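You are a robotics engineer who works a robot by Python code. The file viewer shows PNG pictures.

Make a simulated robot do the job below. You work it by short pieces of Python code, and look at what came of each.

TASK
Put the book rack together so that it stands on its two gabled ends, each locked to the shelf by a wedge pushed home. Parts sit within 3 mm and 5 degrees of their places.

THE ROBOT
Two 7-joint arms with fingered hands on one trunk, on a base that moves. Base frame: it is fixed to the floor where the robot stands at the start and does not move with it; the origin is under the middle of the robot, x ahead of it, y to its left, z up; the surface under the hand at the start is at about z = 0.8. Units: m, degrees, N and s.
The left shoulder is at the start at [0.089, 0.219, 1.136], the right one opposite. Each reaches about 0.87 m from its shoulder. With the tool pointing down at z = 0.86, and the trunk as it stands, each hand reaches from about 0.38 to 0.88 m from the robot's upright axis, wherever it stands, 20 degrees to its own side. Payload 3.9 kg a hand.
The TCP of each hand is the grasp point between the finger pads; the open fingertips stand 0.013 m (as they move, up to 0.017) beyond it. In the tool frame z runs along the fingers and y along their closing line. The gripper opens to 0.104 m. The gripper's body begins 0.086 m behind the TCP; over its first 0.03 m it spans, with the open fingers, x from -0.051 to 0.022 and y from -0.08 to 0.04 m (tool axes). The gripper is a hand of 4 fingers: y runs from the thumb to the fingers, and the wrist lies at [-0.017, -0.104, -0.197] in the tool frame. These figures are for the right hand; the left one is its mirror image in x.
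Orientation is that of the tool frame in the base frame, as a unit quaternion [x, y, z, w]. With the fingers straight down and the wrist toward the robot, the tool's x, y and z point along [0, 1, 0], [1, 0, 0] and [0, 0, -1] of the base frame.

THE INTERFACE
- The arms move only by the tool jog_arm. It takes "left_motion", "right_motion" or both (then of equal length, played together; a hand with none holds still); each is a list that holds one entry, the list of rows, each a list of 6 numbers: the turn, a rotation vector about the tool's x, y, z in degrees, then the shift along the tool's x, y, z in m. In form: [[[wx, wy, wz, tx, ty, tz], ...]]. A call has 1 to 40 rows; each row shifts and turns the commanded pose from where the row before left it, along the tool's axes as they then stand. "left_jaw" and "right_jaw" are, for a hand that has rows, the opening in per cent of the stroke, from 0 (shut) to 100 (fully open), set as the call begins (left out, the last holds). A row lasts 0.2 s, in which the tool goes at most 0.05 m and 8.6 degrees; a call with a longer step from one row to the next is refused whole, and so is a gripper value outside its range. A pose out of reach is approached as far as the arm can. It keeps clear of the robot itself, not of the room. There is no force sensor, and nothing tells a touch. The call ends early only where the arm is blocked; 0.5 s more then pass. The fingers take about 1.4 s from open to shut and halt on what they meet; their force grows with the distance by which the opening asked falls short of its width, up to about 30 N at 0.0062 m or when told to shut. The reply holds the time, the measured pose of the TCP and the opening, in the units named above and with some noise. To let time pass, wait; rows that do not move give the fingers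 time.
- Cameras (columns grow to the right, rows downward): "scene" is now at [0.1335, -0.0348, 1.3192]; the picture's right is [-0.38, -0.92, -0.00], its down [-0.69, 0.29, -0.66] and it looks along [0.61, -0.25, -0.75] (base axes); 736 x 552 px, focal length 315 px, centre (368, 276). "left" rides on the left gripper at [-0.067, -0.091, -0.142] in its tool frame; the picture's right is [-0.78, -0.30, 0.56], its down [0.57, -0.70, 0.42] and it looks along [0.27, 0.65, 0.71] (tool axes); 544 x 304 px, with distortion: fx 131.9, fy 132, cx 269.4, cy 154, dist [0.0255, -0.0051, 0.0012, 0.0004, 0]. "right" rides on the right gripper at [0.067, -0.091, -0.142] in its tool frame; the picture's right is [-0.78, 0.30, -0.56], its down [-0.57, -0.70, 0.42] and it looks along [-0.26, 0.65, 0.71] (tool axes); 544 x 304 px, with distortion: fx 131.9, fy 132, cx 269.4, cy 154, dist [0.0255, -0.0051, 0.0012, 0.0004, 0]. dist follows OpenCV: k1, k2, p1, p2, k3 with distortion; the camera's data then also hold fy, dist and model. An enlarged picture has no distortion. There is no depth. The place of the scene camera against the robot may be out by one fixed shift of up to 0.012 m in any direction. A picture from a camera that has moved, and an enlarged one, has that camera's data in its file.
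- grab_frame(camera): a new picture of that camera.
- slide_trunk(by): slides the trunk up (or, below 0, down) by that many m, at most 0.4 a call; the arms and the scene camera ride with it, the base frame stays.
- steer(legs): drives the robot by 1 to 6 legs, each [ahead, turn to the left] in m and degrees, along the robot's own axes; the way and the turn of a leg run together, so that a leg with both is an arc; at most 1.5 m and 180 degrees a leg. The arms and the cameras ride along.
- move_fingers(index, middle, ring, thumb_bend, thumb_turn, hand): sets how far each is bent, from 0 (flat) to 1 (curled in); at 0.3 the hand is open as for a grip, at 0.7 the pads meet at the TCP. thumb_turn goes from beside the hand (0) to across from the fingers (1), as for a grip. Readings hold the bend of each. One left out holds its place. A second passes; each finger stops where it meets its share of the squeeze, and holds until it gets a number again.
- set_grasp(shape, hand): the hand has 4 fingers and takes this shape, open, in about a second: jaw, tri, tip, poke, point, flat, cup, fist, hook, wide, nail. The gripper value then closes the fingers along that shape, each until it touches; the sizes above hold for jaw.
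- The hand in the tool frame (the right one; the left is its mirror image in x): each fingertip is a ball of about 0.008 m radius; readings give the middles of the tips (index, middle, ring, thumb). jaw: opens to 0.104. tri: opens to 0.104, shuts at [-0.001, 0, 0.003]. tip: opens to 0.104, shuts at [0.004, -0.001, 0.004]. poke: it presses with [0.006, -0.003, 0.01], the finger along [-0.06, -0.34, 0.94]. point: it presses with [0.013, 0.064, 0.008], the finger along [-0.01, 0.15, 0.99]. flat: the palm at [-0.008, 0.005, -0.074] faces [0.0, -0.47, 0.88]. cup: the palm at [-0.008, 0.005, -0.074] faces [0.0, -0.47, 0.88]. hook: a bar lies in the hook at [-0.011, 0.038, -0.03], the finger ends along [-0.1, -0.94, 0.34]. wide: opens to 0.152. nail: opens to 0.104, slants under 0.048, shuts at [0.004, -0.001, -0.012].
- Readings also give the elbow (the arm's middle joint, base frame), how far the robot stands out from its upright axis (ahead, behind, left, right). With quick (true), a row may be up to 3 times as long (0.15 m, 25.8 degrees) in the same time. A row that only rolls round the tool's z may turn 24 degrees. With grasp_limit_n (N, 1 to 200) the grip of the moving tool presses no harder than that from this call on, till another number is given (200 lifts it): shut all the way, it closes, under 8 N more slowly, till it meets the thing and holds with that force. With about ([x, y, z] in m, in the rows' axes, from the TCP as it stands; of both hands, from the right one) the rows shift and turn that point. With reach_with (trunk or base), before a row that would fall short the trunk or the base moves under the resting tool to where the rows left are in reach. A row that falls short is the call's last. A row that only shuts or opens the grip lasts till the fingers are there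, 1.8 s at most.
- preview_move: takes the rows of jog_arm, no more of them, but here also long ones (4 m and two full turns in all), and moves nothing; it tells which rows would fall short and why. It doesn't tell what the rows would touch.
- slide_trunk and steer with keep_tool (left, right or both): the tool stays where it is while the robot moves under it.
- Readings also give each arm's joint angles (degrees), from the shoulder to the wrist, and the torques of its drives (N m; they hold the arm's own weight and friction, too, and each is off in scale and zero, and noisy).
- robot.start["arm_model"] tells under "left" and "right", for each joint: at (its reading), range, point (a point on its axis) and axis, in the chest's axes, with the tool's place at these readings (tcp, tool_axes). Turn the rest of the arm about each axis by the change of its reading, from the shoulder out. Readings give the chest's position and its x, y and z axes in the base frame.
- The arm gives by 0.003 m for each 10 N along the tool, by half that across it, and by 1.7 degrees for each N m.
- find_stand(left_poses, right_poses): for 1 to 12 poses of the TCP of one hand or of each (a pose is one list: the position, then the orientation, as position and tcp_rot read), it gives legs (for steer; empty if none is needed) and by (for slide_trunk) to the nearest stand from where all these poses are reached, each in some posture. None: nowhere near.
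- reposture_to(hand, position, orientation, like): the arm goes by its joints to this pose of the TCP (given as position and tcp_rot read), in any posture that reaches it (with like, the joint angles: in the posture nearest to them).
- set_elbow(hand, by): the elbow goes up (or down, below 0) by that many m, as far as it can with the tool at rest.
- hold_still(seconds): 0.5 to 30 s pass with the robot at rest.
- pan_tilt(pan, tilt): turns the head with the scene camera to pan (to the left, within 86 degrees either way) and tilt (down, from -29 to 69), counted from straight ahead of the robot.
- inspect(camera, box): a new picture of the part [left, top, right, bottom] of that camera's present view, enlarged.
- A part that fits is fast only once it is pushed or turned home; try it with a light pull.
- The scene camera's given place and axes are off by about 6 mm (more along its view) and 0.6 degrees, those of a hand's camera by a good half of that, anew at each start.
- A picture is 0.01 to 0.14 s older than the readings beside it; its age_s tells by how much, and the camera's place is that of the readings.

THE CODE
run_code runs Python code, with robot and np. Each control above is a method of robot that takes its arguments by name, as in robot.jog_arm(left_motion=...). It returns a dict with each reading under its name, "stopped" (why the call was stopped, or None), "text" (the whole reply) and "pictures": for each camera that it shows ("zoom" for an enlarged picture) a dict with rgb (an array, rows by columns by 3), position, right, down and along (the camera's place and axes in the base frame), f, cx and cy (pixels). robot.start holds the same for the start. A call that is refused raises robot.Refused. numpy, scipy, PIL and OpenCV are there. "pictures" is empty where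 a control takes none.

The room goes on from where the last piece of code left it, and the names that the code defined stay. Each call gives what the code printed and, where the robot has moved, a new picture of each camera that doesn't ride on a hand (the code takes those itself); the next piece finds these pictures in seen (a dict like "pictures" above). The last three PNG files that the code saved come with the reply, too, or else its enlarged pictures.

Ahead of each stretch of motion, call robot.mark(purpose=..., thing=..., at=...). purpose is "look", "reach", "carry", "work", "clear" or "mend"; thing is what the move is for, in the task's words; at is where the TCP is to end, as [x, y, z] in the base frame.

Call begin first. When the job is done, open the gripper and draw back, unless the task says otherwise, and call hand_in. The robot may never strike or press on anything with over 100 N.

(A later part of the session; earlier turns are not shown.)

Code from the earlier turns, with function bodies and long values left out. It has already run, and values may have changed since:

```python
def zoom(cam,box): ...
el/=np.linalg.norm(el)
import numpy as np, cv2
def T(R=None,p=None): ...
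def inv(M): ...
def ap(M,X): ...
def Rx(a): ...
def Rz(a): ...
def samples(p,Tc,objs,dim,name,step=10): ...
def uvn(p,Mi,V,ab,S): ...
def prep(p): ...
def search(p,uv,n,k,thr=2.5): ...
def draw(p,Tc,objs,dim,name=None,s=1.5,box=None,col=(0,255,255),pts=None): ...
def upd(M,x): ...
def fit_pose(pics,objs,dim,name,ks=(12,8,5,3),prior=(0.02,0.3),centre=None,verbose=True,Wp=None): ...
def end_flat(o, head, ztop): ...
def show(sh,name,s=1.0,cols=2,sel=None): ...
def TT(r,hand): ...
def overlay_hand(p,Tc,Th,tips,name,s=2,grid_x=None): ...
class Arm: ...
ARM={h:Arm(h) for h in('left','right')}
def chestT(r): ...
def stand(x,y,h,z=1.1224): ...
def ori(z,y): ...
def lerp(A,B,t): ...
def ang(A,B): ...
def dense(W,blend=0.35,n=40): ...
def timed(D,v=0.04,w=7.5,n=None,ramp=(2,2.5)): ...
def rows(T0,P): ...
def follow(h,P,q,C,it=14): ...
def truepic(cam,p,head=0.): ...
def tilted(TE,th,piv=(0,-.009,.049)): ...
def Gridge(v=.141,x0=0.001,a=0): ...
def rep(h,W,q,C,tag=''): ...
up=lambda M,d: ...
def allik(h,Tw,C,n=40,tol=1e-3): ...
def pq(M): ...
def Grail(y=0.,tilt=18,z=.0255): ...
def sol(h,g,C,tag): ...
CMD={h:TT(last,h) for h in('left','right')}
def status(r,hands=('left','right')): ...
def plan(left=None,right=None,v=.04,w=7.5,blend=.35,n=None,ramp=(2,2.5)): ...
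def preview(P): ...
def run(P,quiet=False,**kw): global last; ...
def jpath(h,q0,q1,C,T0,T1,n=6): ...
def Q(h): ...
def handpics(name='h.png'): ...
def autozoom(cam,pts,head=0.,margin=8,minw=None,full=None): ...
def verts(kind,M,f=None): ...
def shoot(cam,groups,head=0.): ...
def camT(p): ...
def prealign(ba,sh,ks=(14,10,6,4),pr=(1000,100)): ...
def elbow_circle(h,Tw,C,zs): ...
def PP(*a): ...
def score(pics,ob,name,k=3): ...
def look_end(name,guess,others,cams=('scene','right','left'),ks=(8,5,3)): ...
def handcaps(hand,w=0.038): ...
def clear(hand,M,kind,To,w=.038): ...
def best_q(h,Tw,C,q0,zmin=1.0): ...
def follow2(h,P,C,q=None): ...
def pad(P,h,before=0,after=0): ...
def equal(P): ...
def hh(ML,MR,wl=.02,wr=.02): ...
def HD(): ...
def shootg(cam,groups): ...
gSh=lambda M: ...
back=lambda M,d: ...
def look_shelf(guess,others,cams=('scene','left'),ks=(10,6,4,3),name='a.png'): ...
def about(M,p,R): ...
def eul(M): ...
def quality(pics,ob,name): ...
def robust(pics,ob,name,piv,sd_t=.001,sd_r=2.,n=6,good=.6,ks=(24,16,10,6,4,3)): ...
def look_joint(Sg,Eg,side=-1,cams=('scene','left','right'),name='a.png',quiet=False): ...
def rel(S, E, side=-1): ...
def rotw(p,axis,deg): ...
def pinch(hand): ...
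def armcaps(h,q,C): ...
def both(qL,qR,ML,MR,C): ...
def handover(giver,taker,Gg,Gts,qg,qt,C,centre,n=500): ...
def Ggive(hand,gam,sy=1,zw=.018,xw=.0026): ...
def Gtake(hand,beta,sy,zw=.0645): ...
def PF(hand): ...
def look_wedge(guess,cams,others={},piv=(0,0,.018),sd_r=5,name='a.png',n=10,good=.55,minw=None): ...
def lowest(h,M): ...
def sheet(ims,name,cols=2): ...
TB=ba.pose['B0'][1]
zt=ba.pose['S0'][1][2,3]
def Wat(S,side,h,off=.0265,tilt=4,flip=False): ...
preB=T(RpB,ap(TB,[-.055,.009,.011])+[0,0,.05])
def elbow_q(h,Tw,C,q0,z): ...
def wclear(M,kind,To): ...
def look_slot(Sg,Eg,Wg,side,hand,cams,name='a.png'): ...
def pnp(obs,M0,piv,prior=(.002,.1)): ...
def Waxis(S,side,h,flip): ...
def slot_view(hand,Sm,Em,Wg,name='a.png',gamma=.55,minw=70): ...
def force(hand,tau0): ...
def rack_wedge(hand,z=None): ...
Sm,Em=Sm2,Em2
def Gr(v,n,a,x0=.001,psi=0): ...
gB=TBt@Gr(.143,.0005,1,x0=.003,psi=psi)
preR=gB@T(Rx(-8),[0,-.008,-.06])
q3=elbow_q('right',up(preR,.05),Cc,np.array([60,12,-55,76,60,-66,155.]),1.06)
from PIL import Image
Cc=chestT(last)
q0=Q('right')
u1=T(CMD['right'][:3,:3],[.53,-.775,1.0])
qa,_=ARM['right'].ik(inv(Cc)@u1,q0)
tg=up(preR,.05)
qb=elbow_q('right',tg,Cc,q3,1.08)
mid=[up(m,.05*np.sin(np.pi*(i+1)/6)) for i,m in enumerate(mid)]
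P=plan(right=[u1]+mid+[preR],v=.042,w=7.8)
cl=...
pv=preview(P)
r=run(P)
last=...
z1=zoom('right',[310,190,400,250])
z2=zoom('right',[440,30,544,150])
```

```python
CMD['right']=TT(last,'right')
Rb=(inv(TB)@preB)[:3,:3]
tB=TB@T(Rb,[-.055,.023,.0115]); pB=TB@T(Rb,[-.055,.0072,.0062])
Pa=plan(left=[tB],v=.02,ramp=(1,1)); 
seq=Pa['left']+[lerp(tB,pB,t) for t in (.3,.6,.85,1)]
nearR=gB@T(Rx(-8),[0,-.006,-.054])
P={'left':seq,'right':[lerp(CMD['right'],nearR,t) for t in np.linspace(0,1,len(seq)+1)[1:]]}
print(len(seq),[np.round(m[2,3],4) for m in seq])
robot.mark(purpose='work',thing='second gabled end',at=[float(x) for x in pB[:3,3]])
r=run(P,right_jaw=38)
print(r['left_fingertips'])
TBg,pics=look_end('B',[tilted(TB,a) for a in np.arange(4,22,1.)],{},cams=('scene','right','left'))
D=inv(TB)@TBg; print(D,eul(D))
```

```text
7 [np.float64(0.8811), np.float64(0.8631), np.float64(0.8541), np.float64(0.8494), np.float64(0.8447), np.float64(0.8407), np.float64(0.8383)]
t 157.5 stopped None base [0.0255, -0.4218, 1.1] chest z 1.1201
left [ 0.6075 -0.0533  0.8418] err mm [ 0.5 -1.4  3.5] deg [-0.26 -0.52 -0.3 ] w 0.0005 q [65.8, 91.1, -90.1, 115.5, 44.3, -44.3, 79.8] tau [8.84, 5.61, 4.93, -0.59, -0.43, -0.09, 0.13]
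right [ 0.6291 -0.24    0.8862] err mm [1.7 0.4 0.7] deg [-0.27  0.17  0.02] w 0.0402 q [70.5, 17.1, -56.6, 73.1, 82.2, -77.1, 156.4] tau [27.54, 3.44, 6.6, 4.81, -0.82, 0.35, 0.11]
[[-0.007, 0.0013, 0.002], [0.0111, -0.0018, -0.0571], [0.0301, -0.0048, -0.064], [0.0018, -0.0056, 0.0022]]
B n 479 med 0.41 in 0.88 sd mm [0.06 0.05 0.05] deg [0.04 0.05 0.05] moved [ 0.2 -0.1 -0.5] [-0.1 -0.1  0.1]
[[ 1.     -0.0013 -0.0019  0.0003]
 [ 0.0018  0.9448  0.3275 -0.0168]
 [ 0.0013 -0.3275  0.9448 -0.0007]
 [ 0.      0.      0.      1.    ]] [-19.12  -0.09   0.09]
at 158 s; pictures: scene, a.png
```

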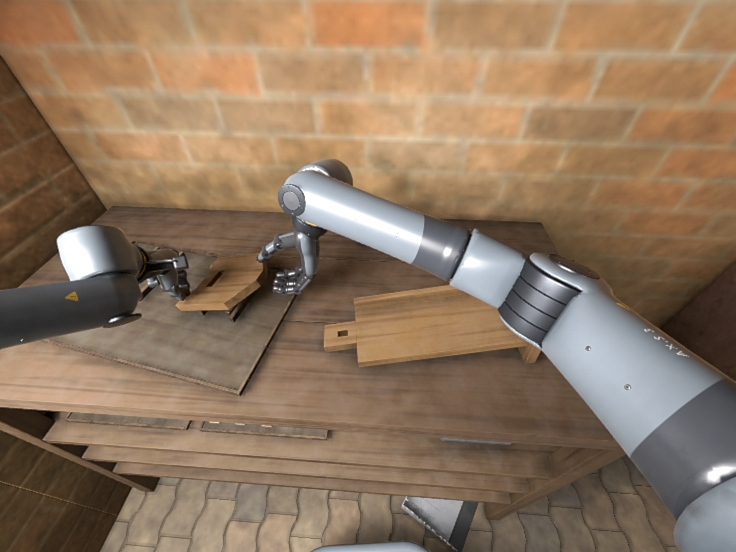

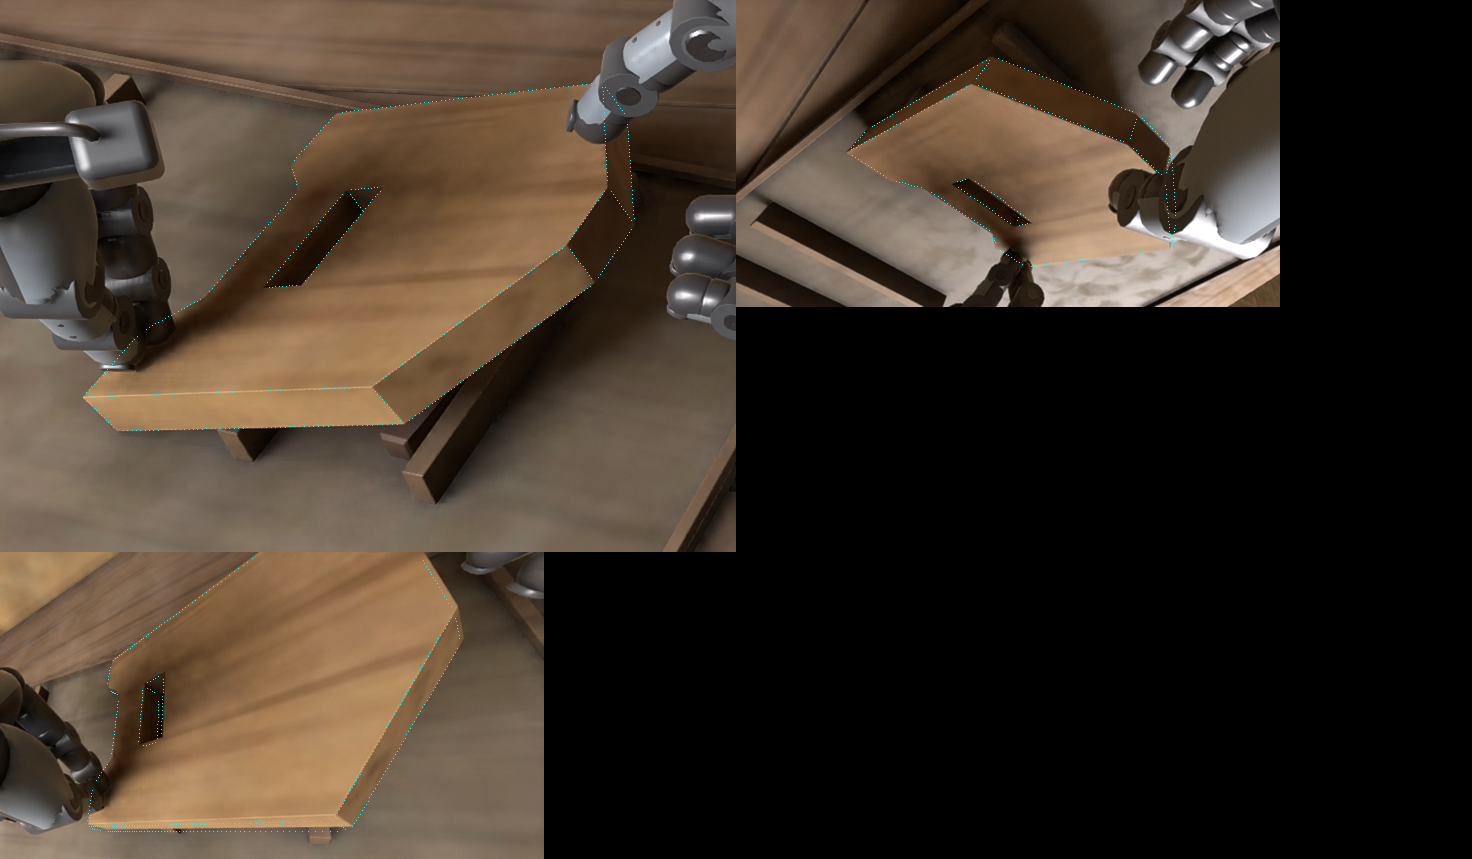

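```python
gB=TBg@Gr(.143,.0005,1,x0=.003,psi=-15)
off=TT(last,'right')[:3,3]-CMD['right'][:3,3]
gBc=T(None,-off*.7)@gB
mid=gBc@T(Rx(-3),[0,-.001,-.03])
P=plan(right=[mid,gBc],v=.018,w=4,ramp=(1.5,2))
for m in P['right']: print(np.round(m[:3,3],4),round(clear('right',m,'end',TBg,.040)*1e3,1),round(lowest('right',m),4) if True else 0)
robot.mark(purpose='reach',thing='second gabled end',at=[float(x) for x in gB[:3,3]])
r=run(P)
print(inv(TBg)@TT(last,'right'))
zs_=zoom('scene',[160,215,320,335]); zr_=autozoom('right',verts('end',TBg))
sheet([zs_['rgb'],zr_['rgb'] if isinstance(zr_,dict) else zr_[0]['rgb']],'a.png')
```

```text
[ 0.6271 -0.2357  0.8824] 8.0 0.8511
[ 0.6262 -0.2225  0.8743] 8.7 0.8403
[ 0.626  -0.2071  0.8673] 10.5 0.8315
[ 0.626  -0.1953  0.8627] 11.2 0.8258
[ 0.626  -0.1913  0.8611] 8.7 0.8239
t 158.9 stopped None base [0.0255, -0.4218, 1.1] chest z 1.1201
right [ 0.6285 -0.1905  0.8626] err mm [2.5 0.8 1.5] deg [-0.26  0.2   0.32] w 0.04 q [68.0, 10.3, -56.2, 66.1, 80.8, -68.0, 152.8] tau [26.21, 2.6, 5.91, 6.21, -0.78, 0.56, 0.11]
[[ 0.9643  0.0045 -0.2646  0.0041]
 [-0.0015 -0.9997 -0.0225  0.0017]
 [-0.2646  0.0221 -0.9641  0.1425]
 [ 0.      0.      0.      1.    ]]
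at 159 s; pictures: scene, a.png
```

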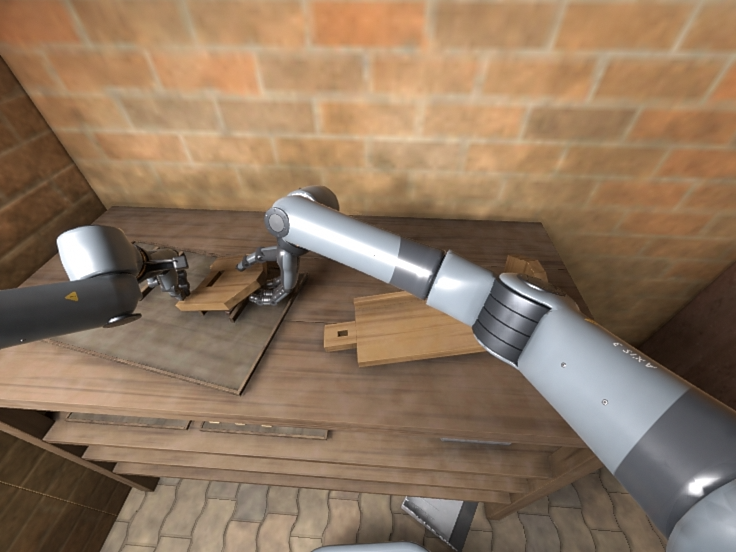

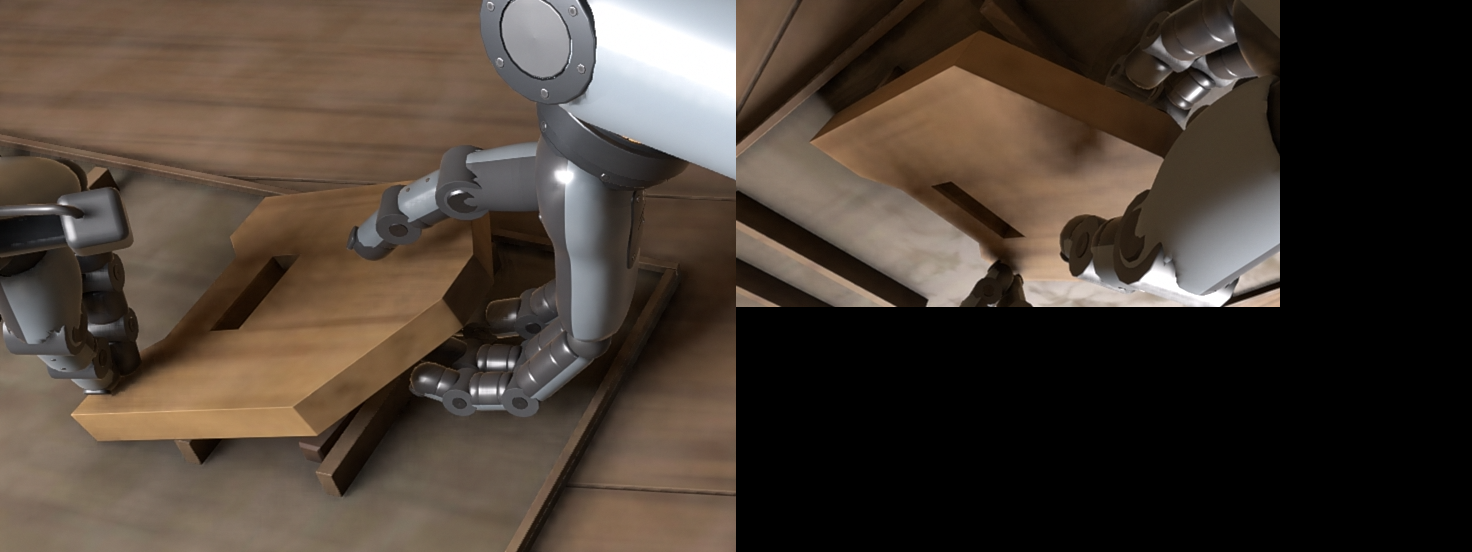

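```python
r=run({'right':[CMD['right']]},right_jaw=0,grasp_limit_n=200)
print(r['right_fingertips'],r['right_bend'])
TBg2,pics=look_end('B',[TBg],{},cams=('scene','right','left'))
GB=inv(TBg2)@TT(last,'right'); print(GB, eul(inv(TB)@TBg2))
# levelled rack
def level(S,E):
    Ea=E@T(Rz(180) if E[0,0]*S[0,0]<0 else np.eye(3))
    piv=ap(Ea,[0,.0088,0]); ax=Ea[:3,0]; pitch=np.degrees(np.arcsin(S[2,1]))
    return rotw(piv,ax,-pitch),piv,ax,pitch
Lv,pivA,axA,pitch=level(Sm,Em); Sl=Lv@Sm; print(pitch,Sl,eul(Sl),Sl[2,3]-zt,ap(Sl,[0,.212,.0086]),eul(Lv@Em))
```

```text
t 160.6 stopped None base [0.0255, -0.4218, 1.1] chest z 1.1201
right [ 0.6274 -0.1904  0.8614] err mm [1.4 0.9 0.3] deg [-0.27  0.15  0.  ] w 0.0142 q [67.9, 10.3, -56.2, 66.2, 80.7, -68.0, 152.9] tau [29.65, 1.96, 6.92, 6.06, -0.57, 0.84, 0.03]
[[0.0081, 0.0138, 0.0045], [-0.0113, 0.0139, 0.0036], [-0.0313, 0.0149, 0.0], [-0.0002, -0.0144, 0.0022]] [0.66, 0.65, 0.65, 0.64, 1.0]
B n 494 med 0.41 in 0.92 sd mm [0.06 0.05 0.06] deg [0.03 0.06 0.05] moved [0.2 0.1 0.1] [-0.1  0.  -0.1]
[[ 0.9659  0.0045 -0.2588  0.0028]
 [-0.001  -0.9998 -0.0212  0.0003]
 [-0.2588  0.0207 -0.9657  0.1422]
 [ 0.      0.      0.      1.    ]] [-19.2   -0.08   0.03]
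-7.2329494939663075 [[ 0.999  -0.0436 -0.0079  0.522 ]
 [ 0.0436  0.9991 -0.0003 -0.5628]
 [ 0.0079 -0.      1.      0.8458]
 [ 0.      0.      0.      1.    ]] [ 0.01 -0.45  2.5 ] 0.0445489780912246 [ 0.5127 -0.351   0.8544] [  -0.15    0.29 -177.35]
at 161 s; pictures: scene, a.png
```

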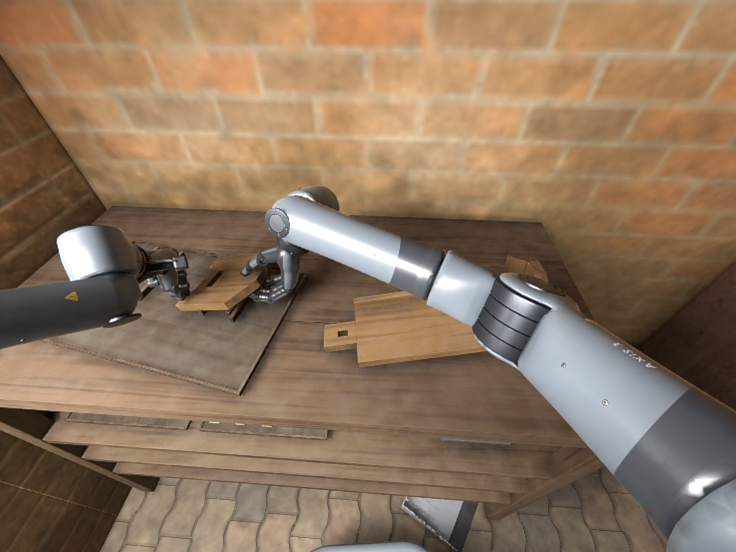

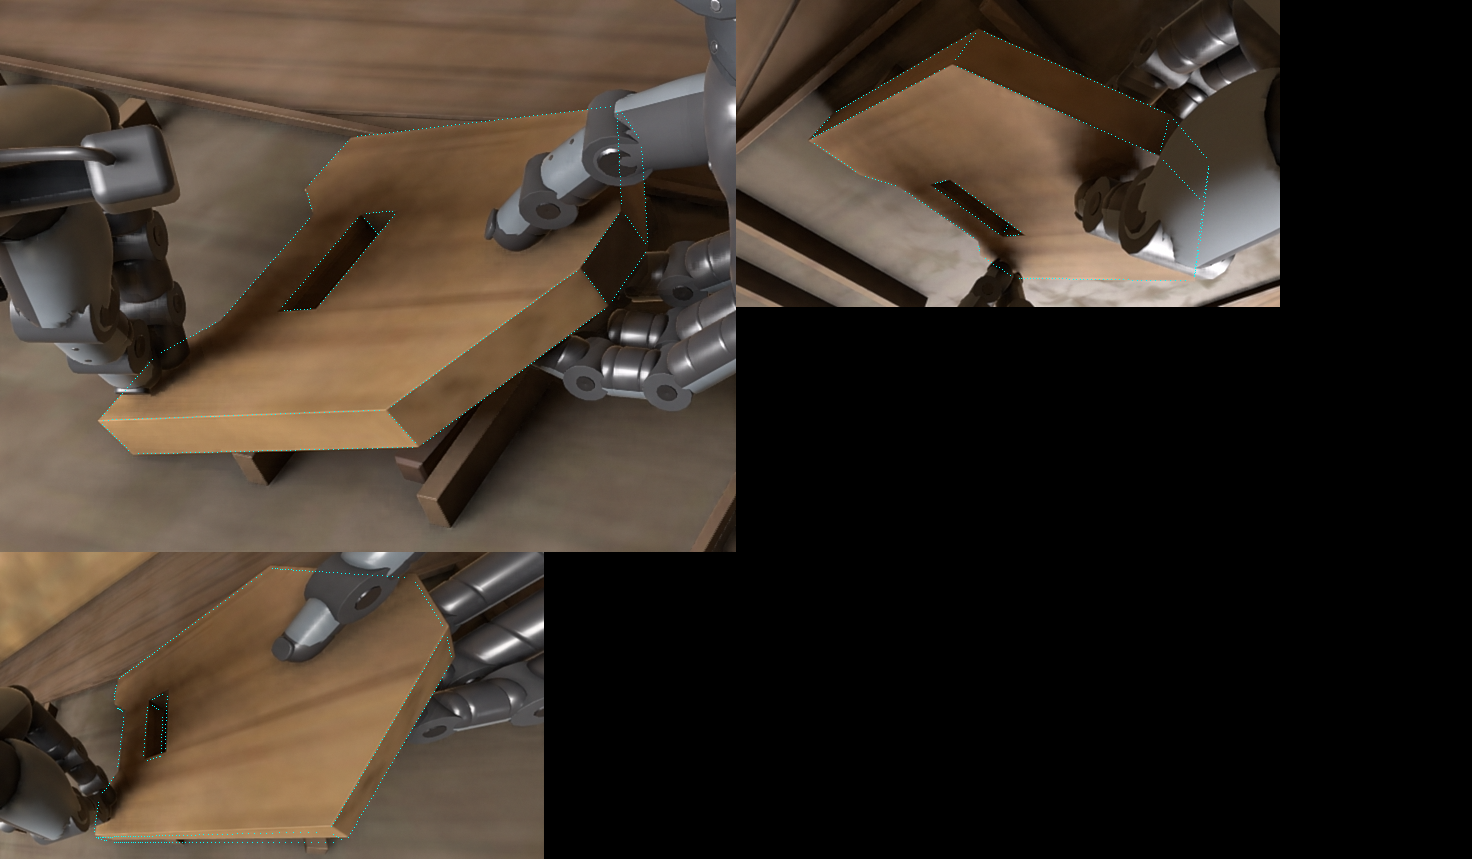

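```python
Cc=chestT(last)
TBg=TBg2
yawS=2.5
def Bat(d,h=0,flip=True):
    p=ap(Sl,[0,.212+d,0]); return T(Rz(yawS+(180 if flip else 0)),[p[0],p[1],zt+h])
Bst=Bat(.0088+.012)
print(Bst[:3,3])
stR=Bst@GB
qs=elbow_q('right',up(stR,.03),Cc,np.array([73,31,-59,102,86,-65,-9.]),1.12); print(qs)
l1=T(None,[-.005,-.005,.085])@about(CMD['right'],CMD['right'][:3,3],Rx(-22)) if False else T(Rx(-20)@CMD['right'][:3,:3],CMD['right'][:3,3]+[-.01,-.01,.11])
qa,e=ARM['right'].ik(inv(Cc)@l1,Q('right')); print(qa,e)
tg=up(stR,.04)
mid=jpath('right',qa,qs,Cc,l1,tg,6)
l0=up(CMD['right'],.03)
PR=plan(right=[l0,l1]+mid+[up(stR,.010)],v=.035,w=7.8)
gL=Bat(.0088+.012,flip=False)@Gridge(.132,x0=-.001)
print(gL)
waitL=T(None,[0,.15,.10])@gL
PL=plan(left=[up(CMD['left'],.04),T(Rz(-20)@CMD['left'][:3,:3],[.56,.02,.96]),T(gL[:3,:3],[.52,-.06,1.03])],v=.04,w=7.8)
print(len(PR['right']),len(PL['left']))
P=equal({**pad(PR,'right',before=2),**PL}) if isinstance(pad(PR,'right',before=2),dict) else None
print({h:len(p) for h,p in P.items()})
qq,el=follow2('right',P['right'],Cc)
for m,l,q,e in zip(P['right'],P['left'],qq,el):
    Bm=m@inv(GB); V=verts('end',Bm)
    print(np.round(m[:3,3],3),'Bmin z',round(V[:,2].min(),3),'x',np.round([V[:,0].min(),V[:,0].max()],2),'y',np.round([V[:,1].min(),V[:,1].max()],2),'left-B',round(clear('left',l,'end',Bm,.0)*1e3),'hh',round(hh(l,m)*1e3),np.round(q),np.round(e,3))
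print(preview(P)['text'])
```

```text
[ 0.5119 -0.3303  0.8013]
[ 74.7042  48.8339 -62.6494 121.3447  79.1991 -56.3921  -7.4552]
[  78.5525   -1.4166  -38.6136   59.5971   63.5154 -100.9364  159.5121] 4.0862198602126777e-16
[[ 0.999   0.0436  0.      0.5109]
 [ 0.0436 -0.999   0.     -0.3303]
 [ 0.      0.     -1.      0.9333]
 [ 0.      0.      0.      1.    ]]
31 17
Traceback (most recent call last):
  File "code92", line 22, in <module>
    print({h:len(p) for h,p in P.items()})
                               ^^^^^^^
AttributeError: 'NoneType' object has no attribute 'items'
at 161 s; pictures: none, as the robot has not moved
```

```python
def join(L,R):
    n=max(len(L),len(R)); return {'left':list(L)+[L[-1]]*(n-len(L)),'right':list(R)+[R[-1]]*(n-len(R))}
Rr=[CMD['right']]*2+[m for m in PR['right'] if m is not None]
print(len(Rr),len(PL['left']))
P=join(PL['left'],Rr)
qq,el=follow2('right',P['right'],Cc)
for m,l,q,e in zip(P['right'],P['left'],qq,el):
    Bm=m@inv(GB); V=verts('end',Bm)
    print(np.round(m[:3,3],3),'Bz',round(V[:,2].min(),3),'x',np.round([V[:,0].min(),V[:,0].max()],2),'y',np.round([V[:,1].min(),V[:,1].max()],2),'lB',round(clear('left',l,'end',Bm,.0)*1e3),'hh',round(hh(l,m)*1e3),np.round(q),np.round(e[:3],2))
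print(preview(P)['text'])
```

```text
35 17
[ 0.626 -0.191  0.861] Bz 0.806 x [0.55 0.73] y [-0.23 -0.04] lB 8 hh 111 [ 67.  10. -56.  67.  80. -68. 153.] [ 0.39 -0.61  1.02]
[ 0.626 -0.191  0.861] Bz 0.806 x [0.55 0.73] y [-0.23 -0.04] lB 36 hh 113 [ 67.  10. -56.  67.  80. -68. 153.] [ 0.39 -0.61  1.02]
[ 0.626 -0.191  0.861] Bz 0.806 x [0.55 0.73] y [-0.23 -0.04] lB 68 hh 136 [ 67.  10. -56.  67.  80. -68. 153.] [ 0.39 -0.61  1.02]
[ 0.626 -0.191  0.861] Bz 0.806 x [0.55 0.73] y [-0.23 -0.04] lB 99 hh 166 [ 67.  10. -56.  67.  80. -68. 153.] [ 0.39 -0.61  1.02]
[ 0.626 -0.191  0.87 ] Bz 0.815 x [0.55 0.73] y [-0.23 -0.04] lB 117 hh 187 [ 68.  11. -56.  68.  80. -69. 154.] [ 0.39 -0.61  1.03]
[ 0.625 -0.192  0.896] Bz 0.838 x [0.55 0.73] y [-0.23 -0.04] lB 105 hh 181 [ 70.  11. -54.  69.  80. -72. 156.] [ 0.39 -0.61  1.04]
[ 0.621 -0.196  0.927] Bz 0.85 x [0.55 0.73] y [-0.23 -0.05] lB 102 hh 165 [ 76.  10. -53.  68.  80. -81. 160.] [ 0.4  -0.59  1.07]
[ 0.618 -0.2    0.959] Bz 0.864 x [0.54 0.72] y [-0.23 -0.06] lB 98 hh 150 [ 83.   9. -55.  64.  82. -88. 162.] [ 0.4  -0.57  1.1 ]
[ 0.616 -0.202  0.98 ] Bz 0.877 x [0.54 0.72] y [-0.24 -0.07] lB 97 hh 140 [ 88.  11. -58.  65.  85. -88. 157.] [ 0.4  -0.58  1.13]
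[ 0.617 -0.203  0.988] Bz 0.885 x [0.54 0.71] y [-0.24 -0.08] lB 96 hh 134 [ 88.  13. -58.  67.  85. -87. 150.] [ 0.4  -0.59  1.13]
[ 0.617 -0.205  0.997] Bz 0.893 x [0.54 0.7 ] y [-0.24 -0.08] lB 94 hh 128 [ 87.  14. -59.  69.  84. -85. 144.] [ 0.41 -0.59  1.13]
[ 0.616 -0.206  1.005] Bz 0.898 x [0.54 0.69] y [-0.24 -0.07] lB 91 hh 121 [ 87.  16. -59.  71.  84. -83. 137.] [ 0.41 -0.6   1.13]
[ 0.615 -0.209  1.011] Bz 0.901 x [0.54 0.68] y [-0.25 -0.06] lB 84 hh 115 [ 87.  17. -59.  74.  83. -82. 130.] [ 0.41 -0.61  1.13]
[ 0.611 -0.212  1.016] Bz 0.901 x [0.53 0.67] y [-0.25 -0.06] lB 76 hh 112 [ 87.  19. -59.  76.  82. -80. 124.] [ 0.41 -0.62  1.13]
[ 0.608 -0.215  1.021] Bz 0.901 x [0.52 0.66] y [-0.25 -0.06] lB 67 hh 109 [ 86.  21. -58.  78.  82. -79. 117.] [ 0.41 -0.63  1.13]
[ 0.604 -0.219  1.025] Bz 0.9 x [0.52 0.65] y [-0.26 -0.06] lB 56 hh 110 [ 86.  22. -58.  80.  81. -78. 110.] [ 0.41 -0.63  1.13]
[ 0.6   -0.224  1.027] Bz 0.897 x [0.51 0.64] y [-0.27 -0.07] lB 42 hh 112 [ 85.  23. -58.  82.  80. -77. 103.] [ 0.41 -0.64  1.13]
[ 0.595 -0.229  1.029] Bz 0.893 x [0.51 0.63] y [-0.27 -0.07] lB 24 hh 116 [ 84.  25. -58.  85.  80. -76.  97.] [ 0.41 -0.65  1.13]
[ 0.59  -0.235  1.029] Bz 0.888 x [0.51 0.61] y [-0.28 -0.08] lB 21 hh 122 [ 84.  26. -58.  87.  79. -75.  90.] [ 0.41 -0.66  1.13]
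[ 0.585 -0.24   1.03 ] Bz 0.883 x [0.51 0.61] y [-0.29 -0.09] lB 33 hh 128 [ 83.  27. -58.  89.  79. -74.  83.] [ 0.41 -0.66  1.13]
[ 0.58  -0.247  1.029] Bz 0.878 x [0.51 0.6 ] y [-0.3 -0.1] lB 50 hh 131 [ 82.  29. -58.  92.  78. -73.  76.] [ 0.41 -0.67  1.13]
[ 0.574 -0.253  1.027] Bz 0.873 x [0.5 0.6] y [-0.31 -0.12] lB 64 hh 133 [ 82.  30. -57.  94.  78. -72.  69.] [ 0.41 -0.68  1.12]
[ 0.569 -0.26   1.025] Bz 0.867 x [0.48 0.6 ] y [-0.32 -0.13] lB 70 hh 136 [ 81.  31. -57.  96.  77. -71.  63.] [ 0.4  -0.69  1.12]
[ 0.563 -0.267  1.022] Bz 0.862 x [0.47 0.6 ] y [-0.32 -0.15] lB 72 hh 136 [ 80.  33. -57.  99.  77. -70.  56.] [ 0.4  -0.69  1.12]
[ 0.558 -0.274  1.019] Bz 0.857 x [0.46 0.6 ] y [-0.33 -0.17] lB 73 hh 135 [ 79.  34. -57. 101.  77. -69.  49.] [ 0.4  -0.7   1.12]
[ 0.552 -0.282  1.015] Bz 0.853 x [0.45 0.6 ] y [-0.33 -0.19] lB 88 hh 135 [ 78.  36. -57. 103.  77. -68.  42.] [ 0.4  -0.71  1.12]
[ 0.546 -0.289  1.011] Bz 0.849 x [0.44 0.6 ] y [-0.34 -0.21] lB 115 hh 137 [ 77.  37. -57. 106.  77. -67.  35.] [ 0.4  -0.72  1.11]
[ 0.541 -0.296  1.007] Bz 0.846 x [0.43 0.61] y [-0.34 -0.23] lB 142 hh 141 [ 77.  39. -57. 108.  77. -66.  28.] [ 0.39 -0.73  1.11]
[ 0.535 -0.303  1.003] Bz 0.844 x [0.43 0.6 ] y [-0.34 -0.25] lB 165 hh 146 [ 76.  40. -57. 111.  77. -65.  21.] [ 0.39 -0.74  1.11]
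[ 0.529 -0.31   0.998] Bz 0.842 x [0.43 0.6 ] y [-0.34 -0.27] lB 185 hh 151 [ 75.  42. -57. 113.  77. -64.  14.] [ 0.39 -0.74  1.11]
[ 0.522 -0.317  0.993] Bz 0.841 x [0.43 0.6 ] y [-0.34 -0.29] lB 199 hh 155 [ 73.  43. -57. 116.  77. -63.   6.] [ 0.38 -0.75  1.11]
[ 0.516 -0.324  0.988] Bz 0.841 x [0.43 0.59] y [-0.34 -0.31] lB 208 hh 161 [ 72.  45. -57. 118.  78. -62.  -1.] [ 0.38 -0.76  1.1 ]
[ 0.509 -0.33   0.981] Bz 0.839 x [0.44 0.59] y [-0.34 -0.32] lB 211 hh 169 [ 71.  46. -58. 121.  78. -61.  -8.] [ 0.38 -0.77  1.1 ]
[ 0.509 -0.331  0.96 ] Bz 0.818 x [0.44 0.59] y [-0.34 -0.32] lB 211 hh 176 [ 69.  46. -59. 121.  75. -59.  -8.] [ 0.37 -0.77  1.09]
[ 0.509 -0.331  0.953] Bz 0.811 x [0.44 0.59] y [-0.34 -0.32] lB 211 hh 178 [ 69.  46. -60. 121.  74. -59.  -9.] [ 0.37 -0.77  1.09]
{'left': 35, 'right': 35} every row is in reach
left fingertips at the last pose, as now bent (base frame): [[0.513, -0.062, 1.026], [0.531, -0.058, 1.086], [0.549, -0.054, 1.093], [0.521, -0.055, 1.027]]
right fingertips at the last pose, as now bent (base frame): [[0.504, -0.317, 0.949], [0.522, -0.317, 0.953], [0.54, -0.315, 0.962], [0.512, -0.345, 0.952]]
every row is in reach
left fingertips at the last pose, as now bent (base frame): [[0.513, -0.062, 1.026], [0.531, -0.058, 1.086], [0.549, -0.054, 1.093], [0.521, -0.055, 1.027]]
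right fingertips at the last pose, as now bent (base frame): [[0.504, -0.317, 0.949], [0.522, -0.317, 0.953], [0.54, -0.315, 0.962], [0.512, -0.345, 0.952]]
at 161 s; pictures: scene
```

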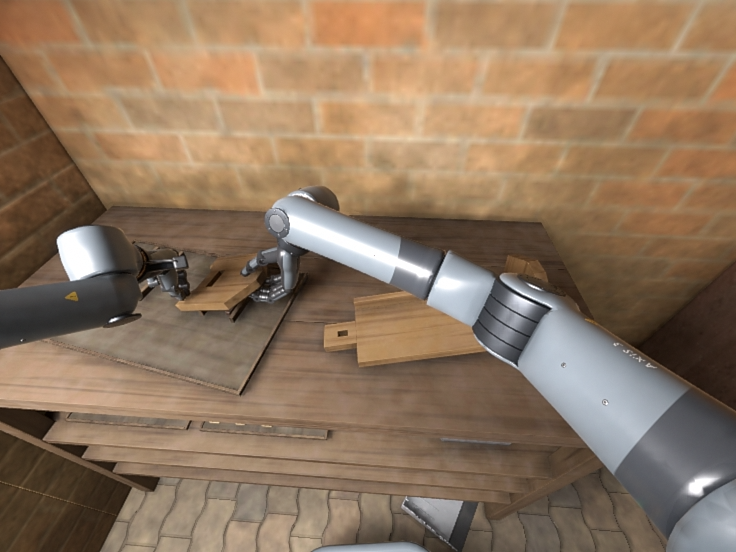

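```python
PR=plan(right=[l0,l1]+mid+[up(stR,.022)],v=.035,w=7.8,ramp=(1.5,2.5))
Rr=[CMD['right']]*1+[m for m in PR['right']]
Lw=T(gL[:3,:3],[.515,-.15,1.03])
La=[up(CMD['left'],.012),up(CMD['left'],.04)]
sv_=CMD['left']; CMD['left']=La[-1]
Lb=plan(left=[T(Rz(-5)@sv_[:3,:3],[.58,-.015,.94]),T(Rz(-45)@sv_[:3,:3],[.53,.0,1.0]),T(Rz(-80)@sv_[:3,:3],[.51,-.05,1.035]),Lw],n=len(Rr)-2,ramp=(.5,2.5))['left']; CMD['left']=sv_
P=join(La+Lb,Rr)
print(len(P['left']),min(clear('left',l,'end',m@inv(GB),0) for l,m in zip(P['left'][2:],P['right'][2:])),min(hh(l,m) for l,m in zip(P['left'],P['right'])),hh(Lw,stR,.104,.05))
ql,el=follow2('left',P['left'],Cc); print(np.round(ql[::6]),np.round(el[::6],2))
pv=preview(P)
if 'every row is in reach' in pv and min(clear('left',l,'end',m@inv(GB),0) for l,m in zip(P['left'][2:],P['right'][2:]))>.035:
    robot.mark(purpose='carry',thing='second gabled end',at=[float(x) for x in stR[:3,3]])
    r=run(P)
    Bm,pics=look_end('B',[TT(last,'right')@inv(GB)],{},cams=('scene','right','left'),ks=(14,8,5,3))
    GB2=inv(Bm)@TT(last,'right'); print(GB2,eul(Bm),Bm[:3,3])
```

```text
32 0.018461485713655714 0.0881166751766167 0.06277737265736892
[[ 67.  92. -90. 116.  46. -45.  78.]
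 [ 76. 108. -87. 122.  72. -43.  47.]
 [ 82. 114. -85. 119. 105. -44.   1.]
 [ 90. 113. -86. 112. 127. -56. -32.]
 [ 95. 108. -86. 108. 137. -69. -52.]
 [ 96.  96. -84. 108. 142. -73. -61.]] [[0.2  0.07 1.17 0.  ]
 [0.13 0.08 1.22 0.  ]
 [0.1  0.07 1.23 0.  ]
 [0.11 0.07 1.23 0.  ]
 [0.13 0.07 1.23 0.  ]
 [0.19 0.06 1.24 0.  ]]
{'left': 32, 'right': 32} every row is in reach
left fingertips at the last pose, as now bent (base frame): [[0.508, -0.152, 1.026], [0.526, -0.148, 1.086], [0.545, -0.145, 1.093], [0.516, -0.145, 1.027]]
right fingertips at the last pose, as now bent (base frame): [[0.503, -0.317, 0.961], [0.522, -0.317, 0.966], [0.54, -0.315, 0.975], [0.512, -0.345, 0.965]]
at 161 s; pictures: scene
```

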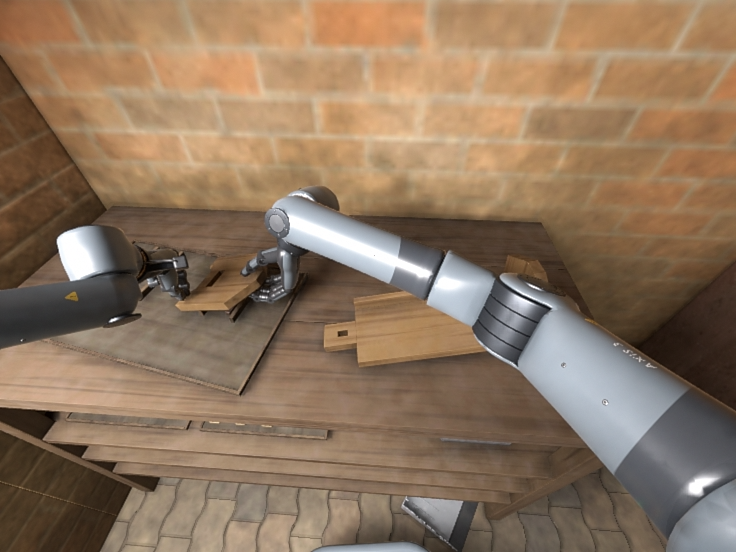

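```python
La=[up(CMD['left'],.014),up(CMD['left'],.042),T(None,[-.003,.012,.068])@CMD['left'],T(None,[-.008,.024,.088])@CMD['left']]
sv_=CMD['left']; CMD['left']=La[-1]
Lb=plan(left=[T(Rz(-5)@sv_[:3,:3],[.575,-.005,.97]),T(Rz(-45)@sv_[:3,:3],[.53,.005,1.01]),T(Rz(-80)@sv_[:3,:3],[.51,-.045,1.035]),Lw],n=len(Rr)-4,ramp=(.5,2.5))['left']; CMD['left']=sv_
P=join(La+Lb,Rr)
cl=np.array([clear('left',l,'end',m@inv(GB),0) for l,m in zip(P['left'],P['right'])]); print(np.round(cl*1e3))
pv=preview(P)
if 'every row is in reach' in pv and cl[2:].min()>.035:
    robot.mark(purpose='carry',thing='second gabled end',at=[float(x) for x in stR[:3,3]])
    r=run(P)
    Bm,pics=look_end('B',[TT(last,'right')@inv(GB)],{},cams=('scene','right','left'),ks=(14,8,5,3))
    GB2=inv(Bm)@TT(last,'right'); print(GB2,eul(Bm),Bm[:3,3])
```

```text
[ 12.  28.  35.  51.  60.  72.  81.  76.  71.  66.  61.  53.  41.  33.  35.  45.  63.  78.  90.  98. 102. 100. 109. 128. 146. 158. 162. 159. 151. 137. 126.
 122.]
{'left': 32, 'right': 32} every row is in reach
left fingertips at the last pose, as now bent (base frame): [[0.508, -0.152, 1.026], [0.526, -0.148, 1.086], [0.545, -0.144, 1.093], [0.517, -0.145, 1.027]]
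right fingertips at the last pose, as now bent (base frame): [[0.503, -0.317, 0.961], [0.522, -0.317, 0.966], [0.54, -0.315, 0.975], [0.512, -0.345, 0.965]]
at 161 s; pictures: scene
```

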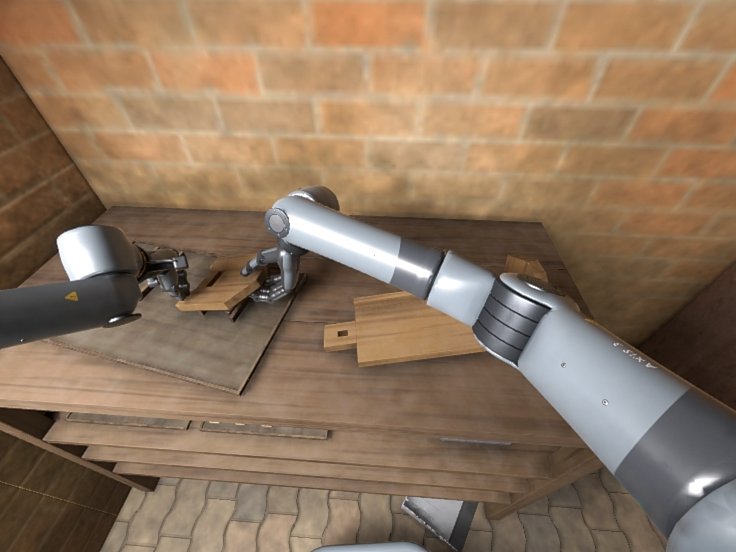

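```python
robot.mark(purpose='carry',thing='second gabled end',at=[float(x) for x in stR[:3,3]])
r=run(P)
Bm,pics=look_end('B',[TT(last,'right')@inv(GB)],{},cams=('scene','right','left'),ks=(14,8,5,3))
GB2=inv(Bm)@TT(last,'right'); print(GB2,eul(Bm),Bm[:3,3])
```

```text
t 167.6 stopped None base [0.0255, -0.4218, 1.1] chest z 1.1175
left [ 0.5146 -0.1506  1.0287] err mm [-0.4 -0.6 -1.3] deg [ 0.11  0.23 -0.09] w 0.0005 q [92.3, 95.8, -79.4, 108.0, 141.0, -73.5, -60.4] tau [11.01, 2.65, 8.27, -3.04, -0.26, 0.39, 0.25]
right [ 0.5127 -0.3314  0.967 ] err mm [ 3.6 -0.7  1.5] deg [-0.03  0.39 -0.17] w 0.0108 q [70.0, 46.4, -58.5, 120.9, 76.9, -60.4, -8.6] tau [24.32, 4.28, 9.01, 1.55, -1.46, 0.9, 0.19]
B n 380 med 0.37 in 0.95 sd mm [0.08 0.08 0.11] deg [0.05 0.07 0.07] moved [-1.4 -0.1 -0.4] [-1.   2.  -1.7]
[[ 0.9739  0.0335 -0.2244  0.0014]
 [ 0.0316 -0.9994 -0.0121 -0.0009]
 [-0.2247  0.0047 -0.9744  0.1427]
 [ 0.      0.      0.      1.    ]] [   2.5     1.51 -179.34] [ 0.5181 -0.3299  0.8244]
at 168 s; pictures: scene, a.png
```

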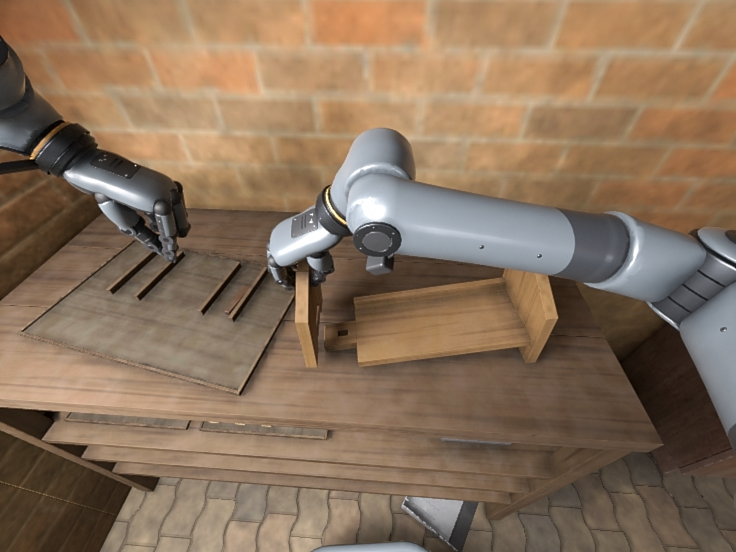

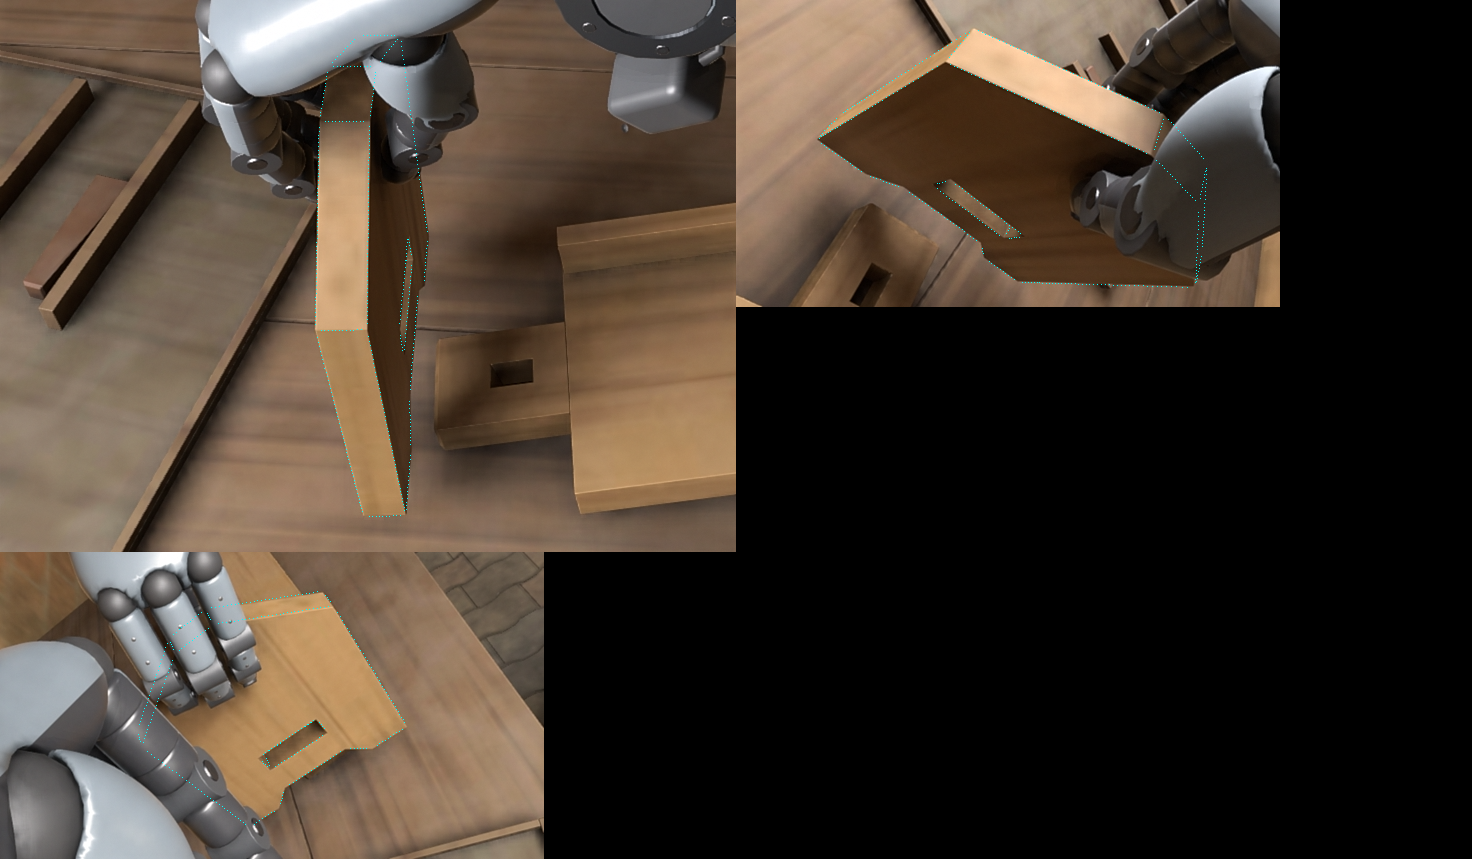

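```python
Bt=Bat(.0088+.012,-.0008)
tg=Bt@inv(Bm)@CMD['right']
m1=up(tg,.008)
P=plan(right=[m1,tg],v=.008,w=2,ramp=(1.5,2.5)); print(len(P['right']))
tauR=np.array(last['right_joint torques'])
robot.mark(purpose='carry',thing='second gabled end',at=[float(x) for x in tg[:3,3]])
r=run(P)
Bm,pics=look_end('B',[TT(last,'right')@inv(GB2)],{},cams=('scene','right','left'),ks=(8,5,3))
print(eul(Bm@T(Rz(180))),Bm[:3,3],'feet',np.round((ap(Bm,[[-.075,-.0088,0],[-.075,.0088,0],[.075,-.0088,0],[.075,.0088,0]])[:,2]-zt)*1e3,2),force('right',tauR))
z=zoom('scene',[195,255,275,330]); Image.fromarray(z['rgb']).resize((1472,int(1472*z['rgb'].shape[0]/z['rgb'].shape[1])),Image.LANCZOS).save('b.png')
```

```text
5
t 168.8 stopped None base [0.0255, -0.4218, 1.1] chest z 1.1175
right [ 0.5094 -0.3292  0.9447] err mm [ 2.7 -0.4  3. ] deg [-0.12  0.01 -0.19] w 0.0098 q [68.8, 44.9, -60.2, 119.3, 77.2, -59.9, -11.3] tau [22.23, 3.42, 7.83, 1.87, -1.1, 0.86, 0.14]
B n 367 med 0.47 in 0.97 sd mm [0.08 0.06 0.11] deg [0.04 0.07 0.06] moved [-1.8 -0.3 -2.3] [-0.  -0.3  0.4]
[-0.07 -0.05  2.87] [ 0.5132 -0.3298  0.7998] feet [-1.48 -1.46 -1.6  -1.58] [-0.2283  1.9091 -3.9769]
at 169 s; pictures: scene, a.png, b.png
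```

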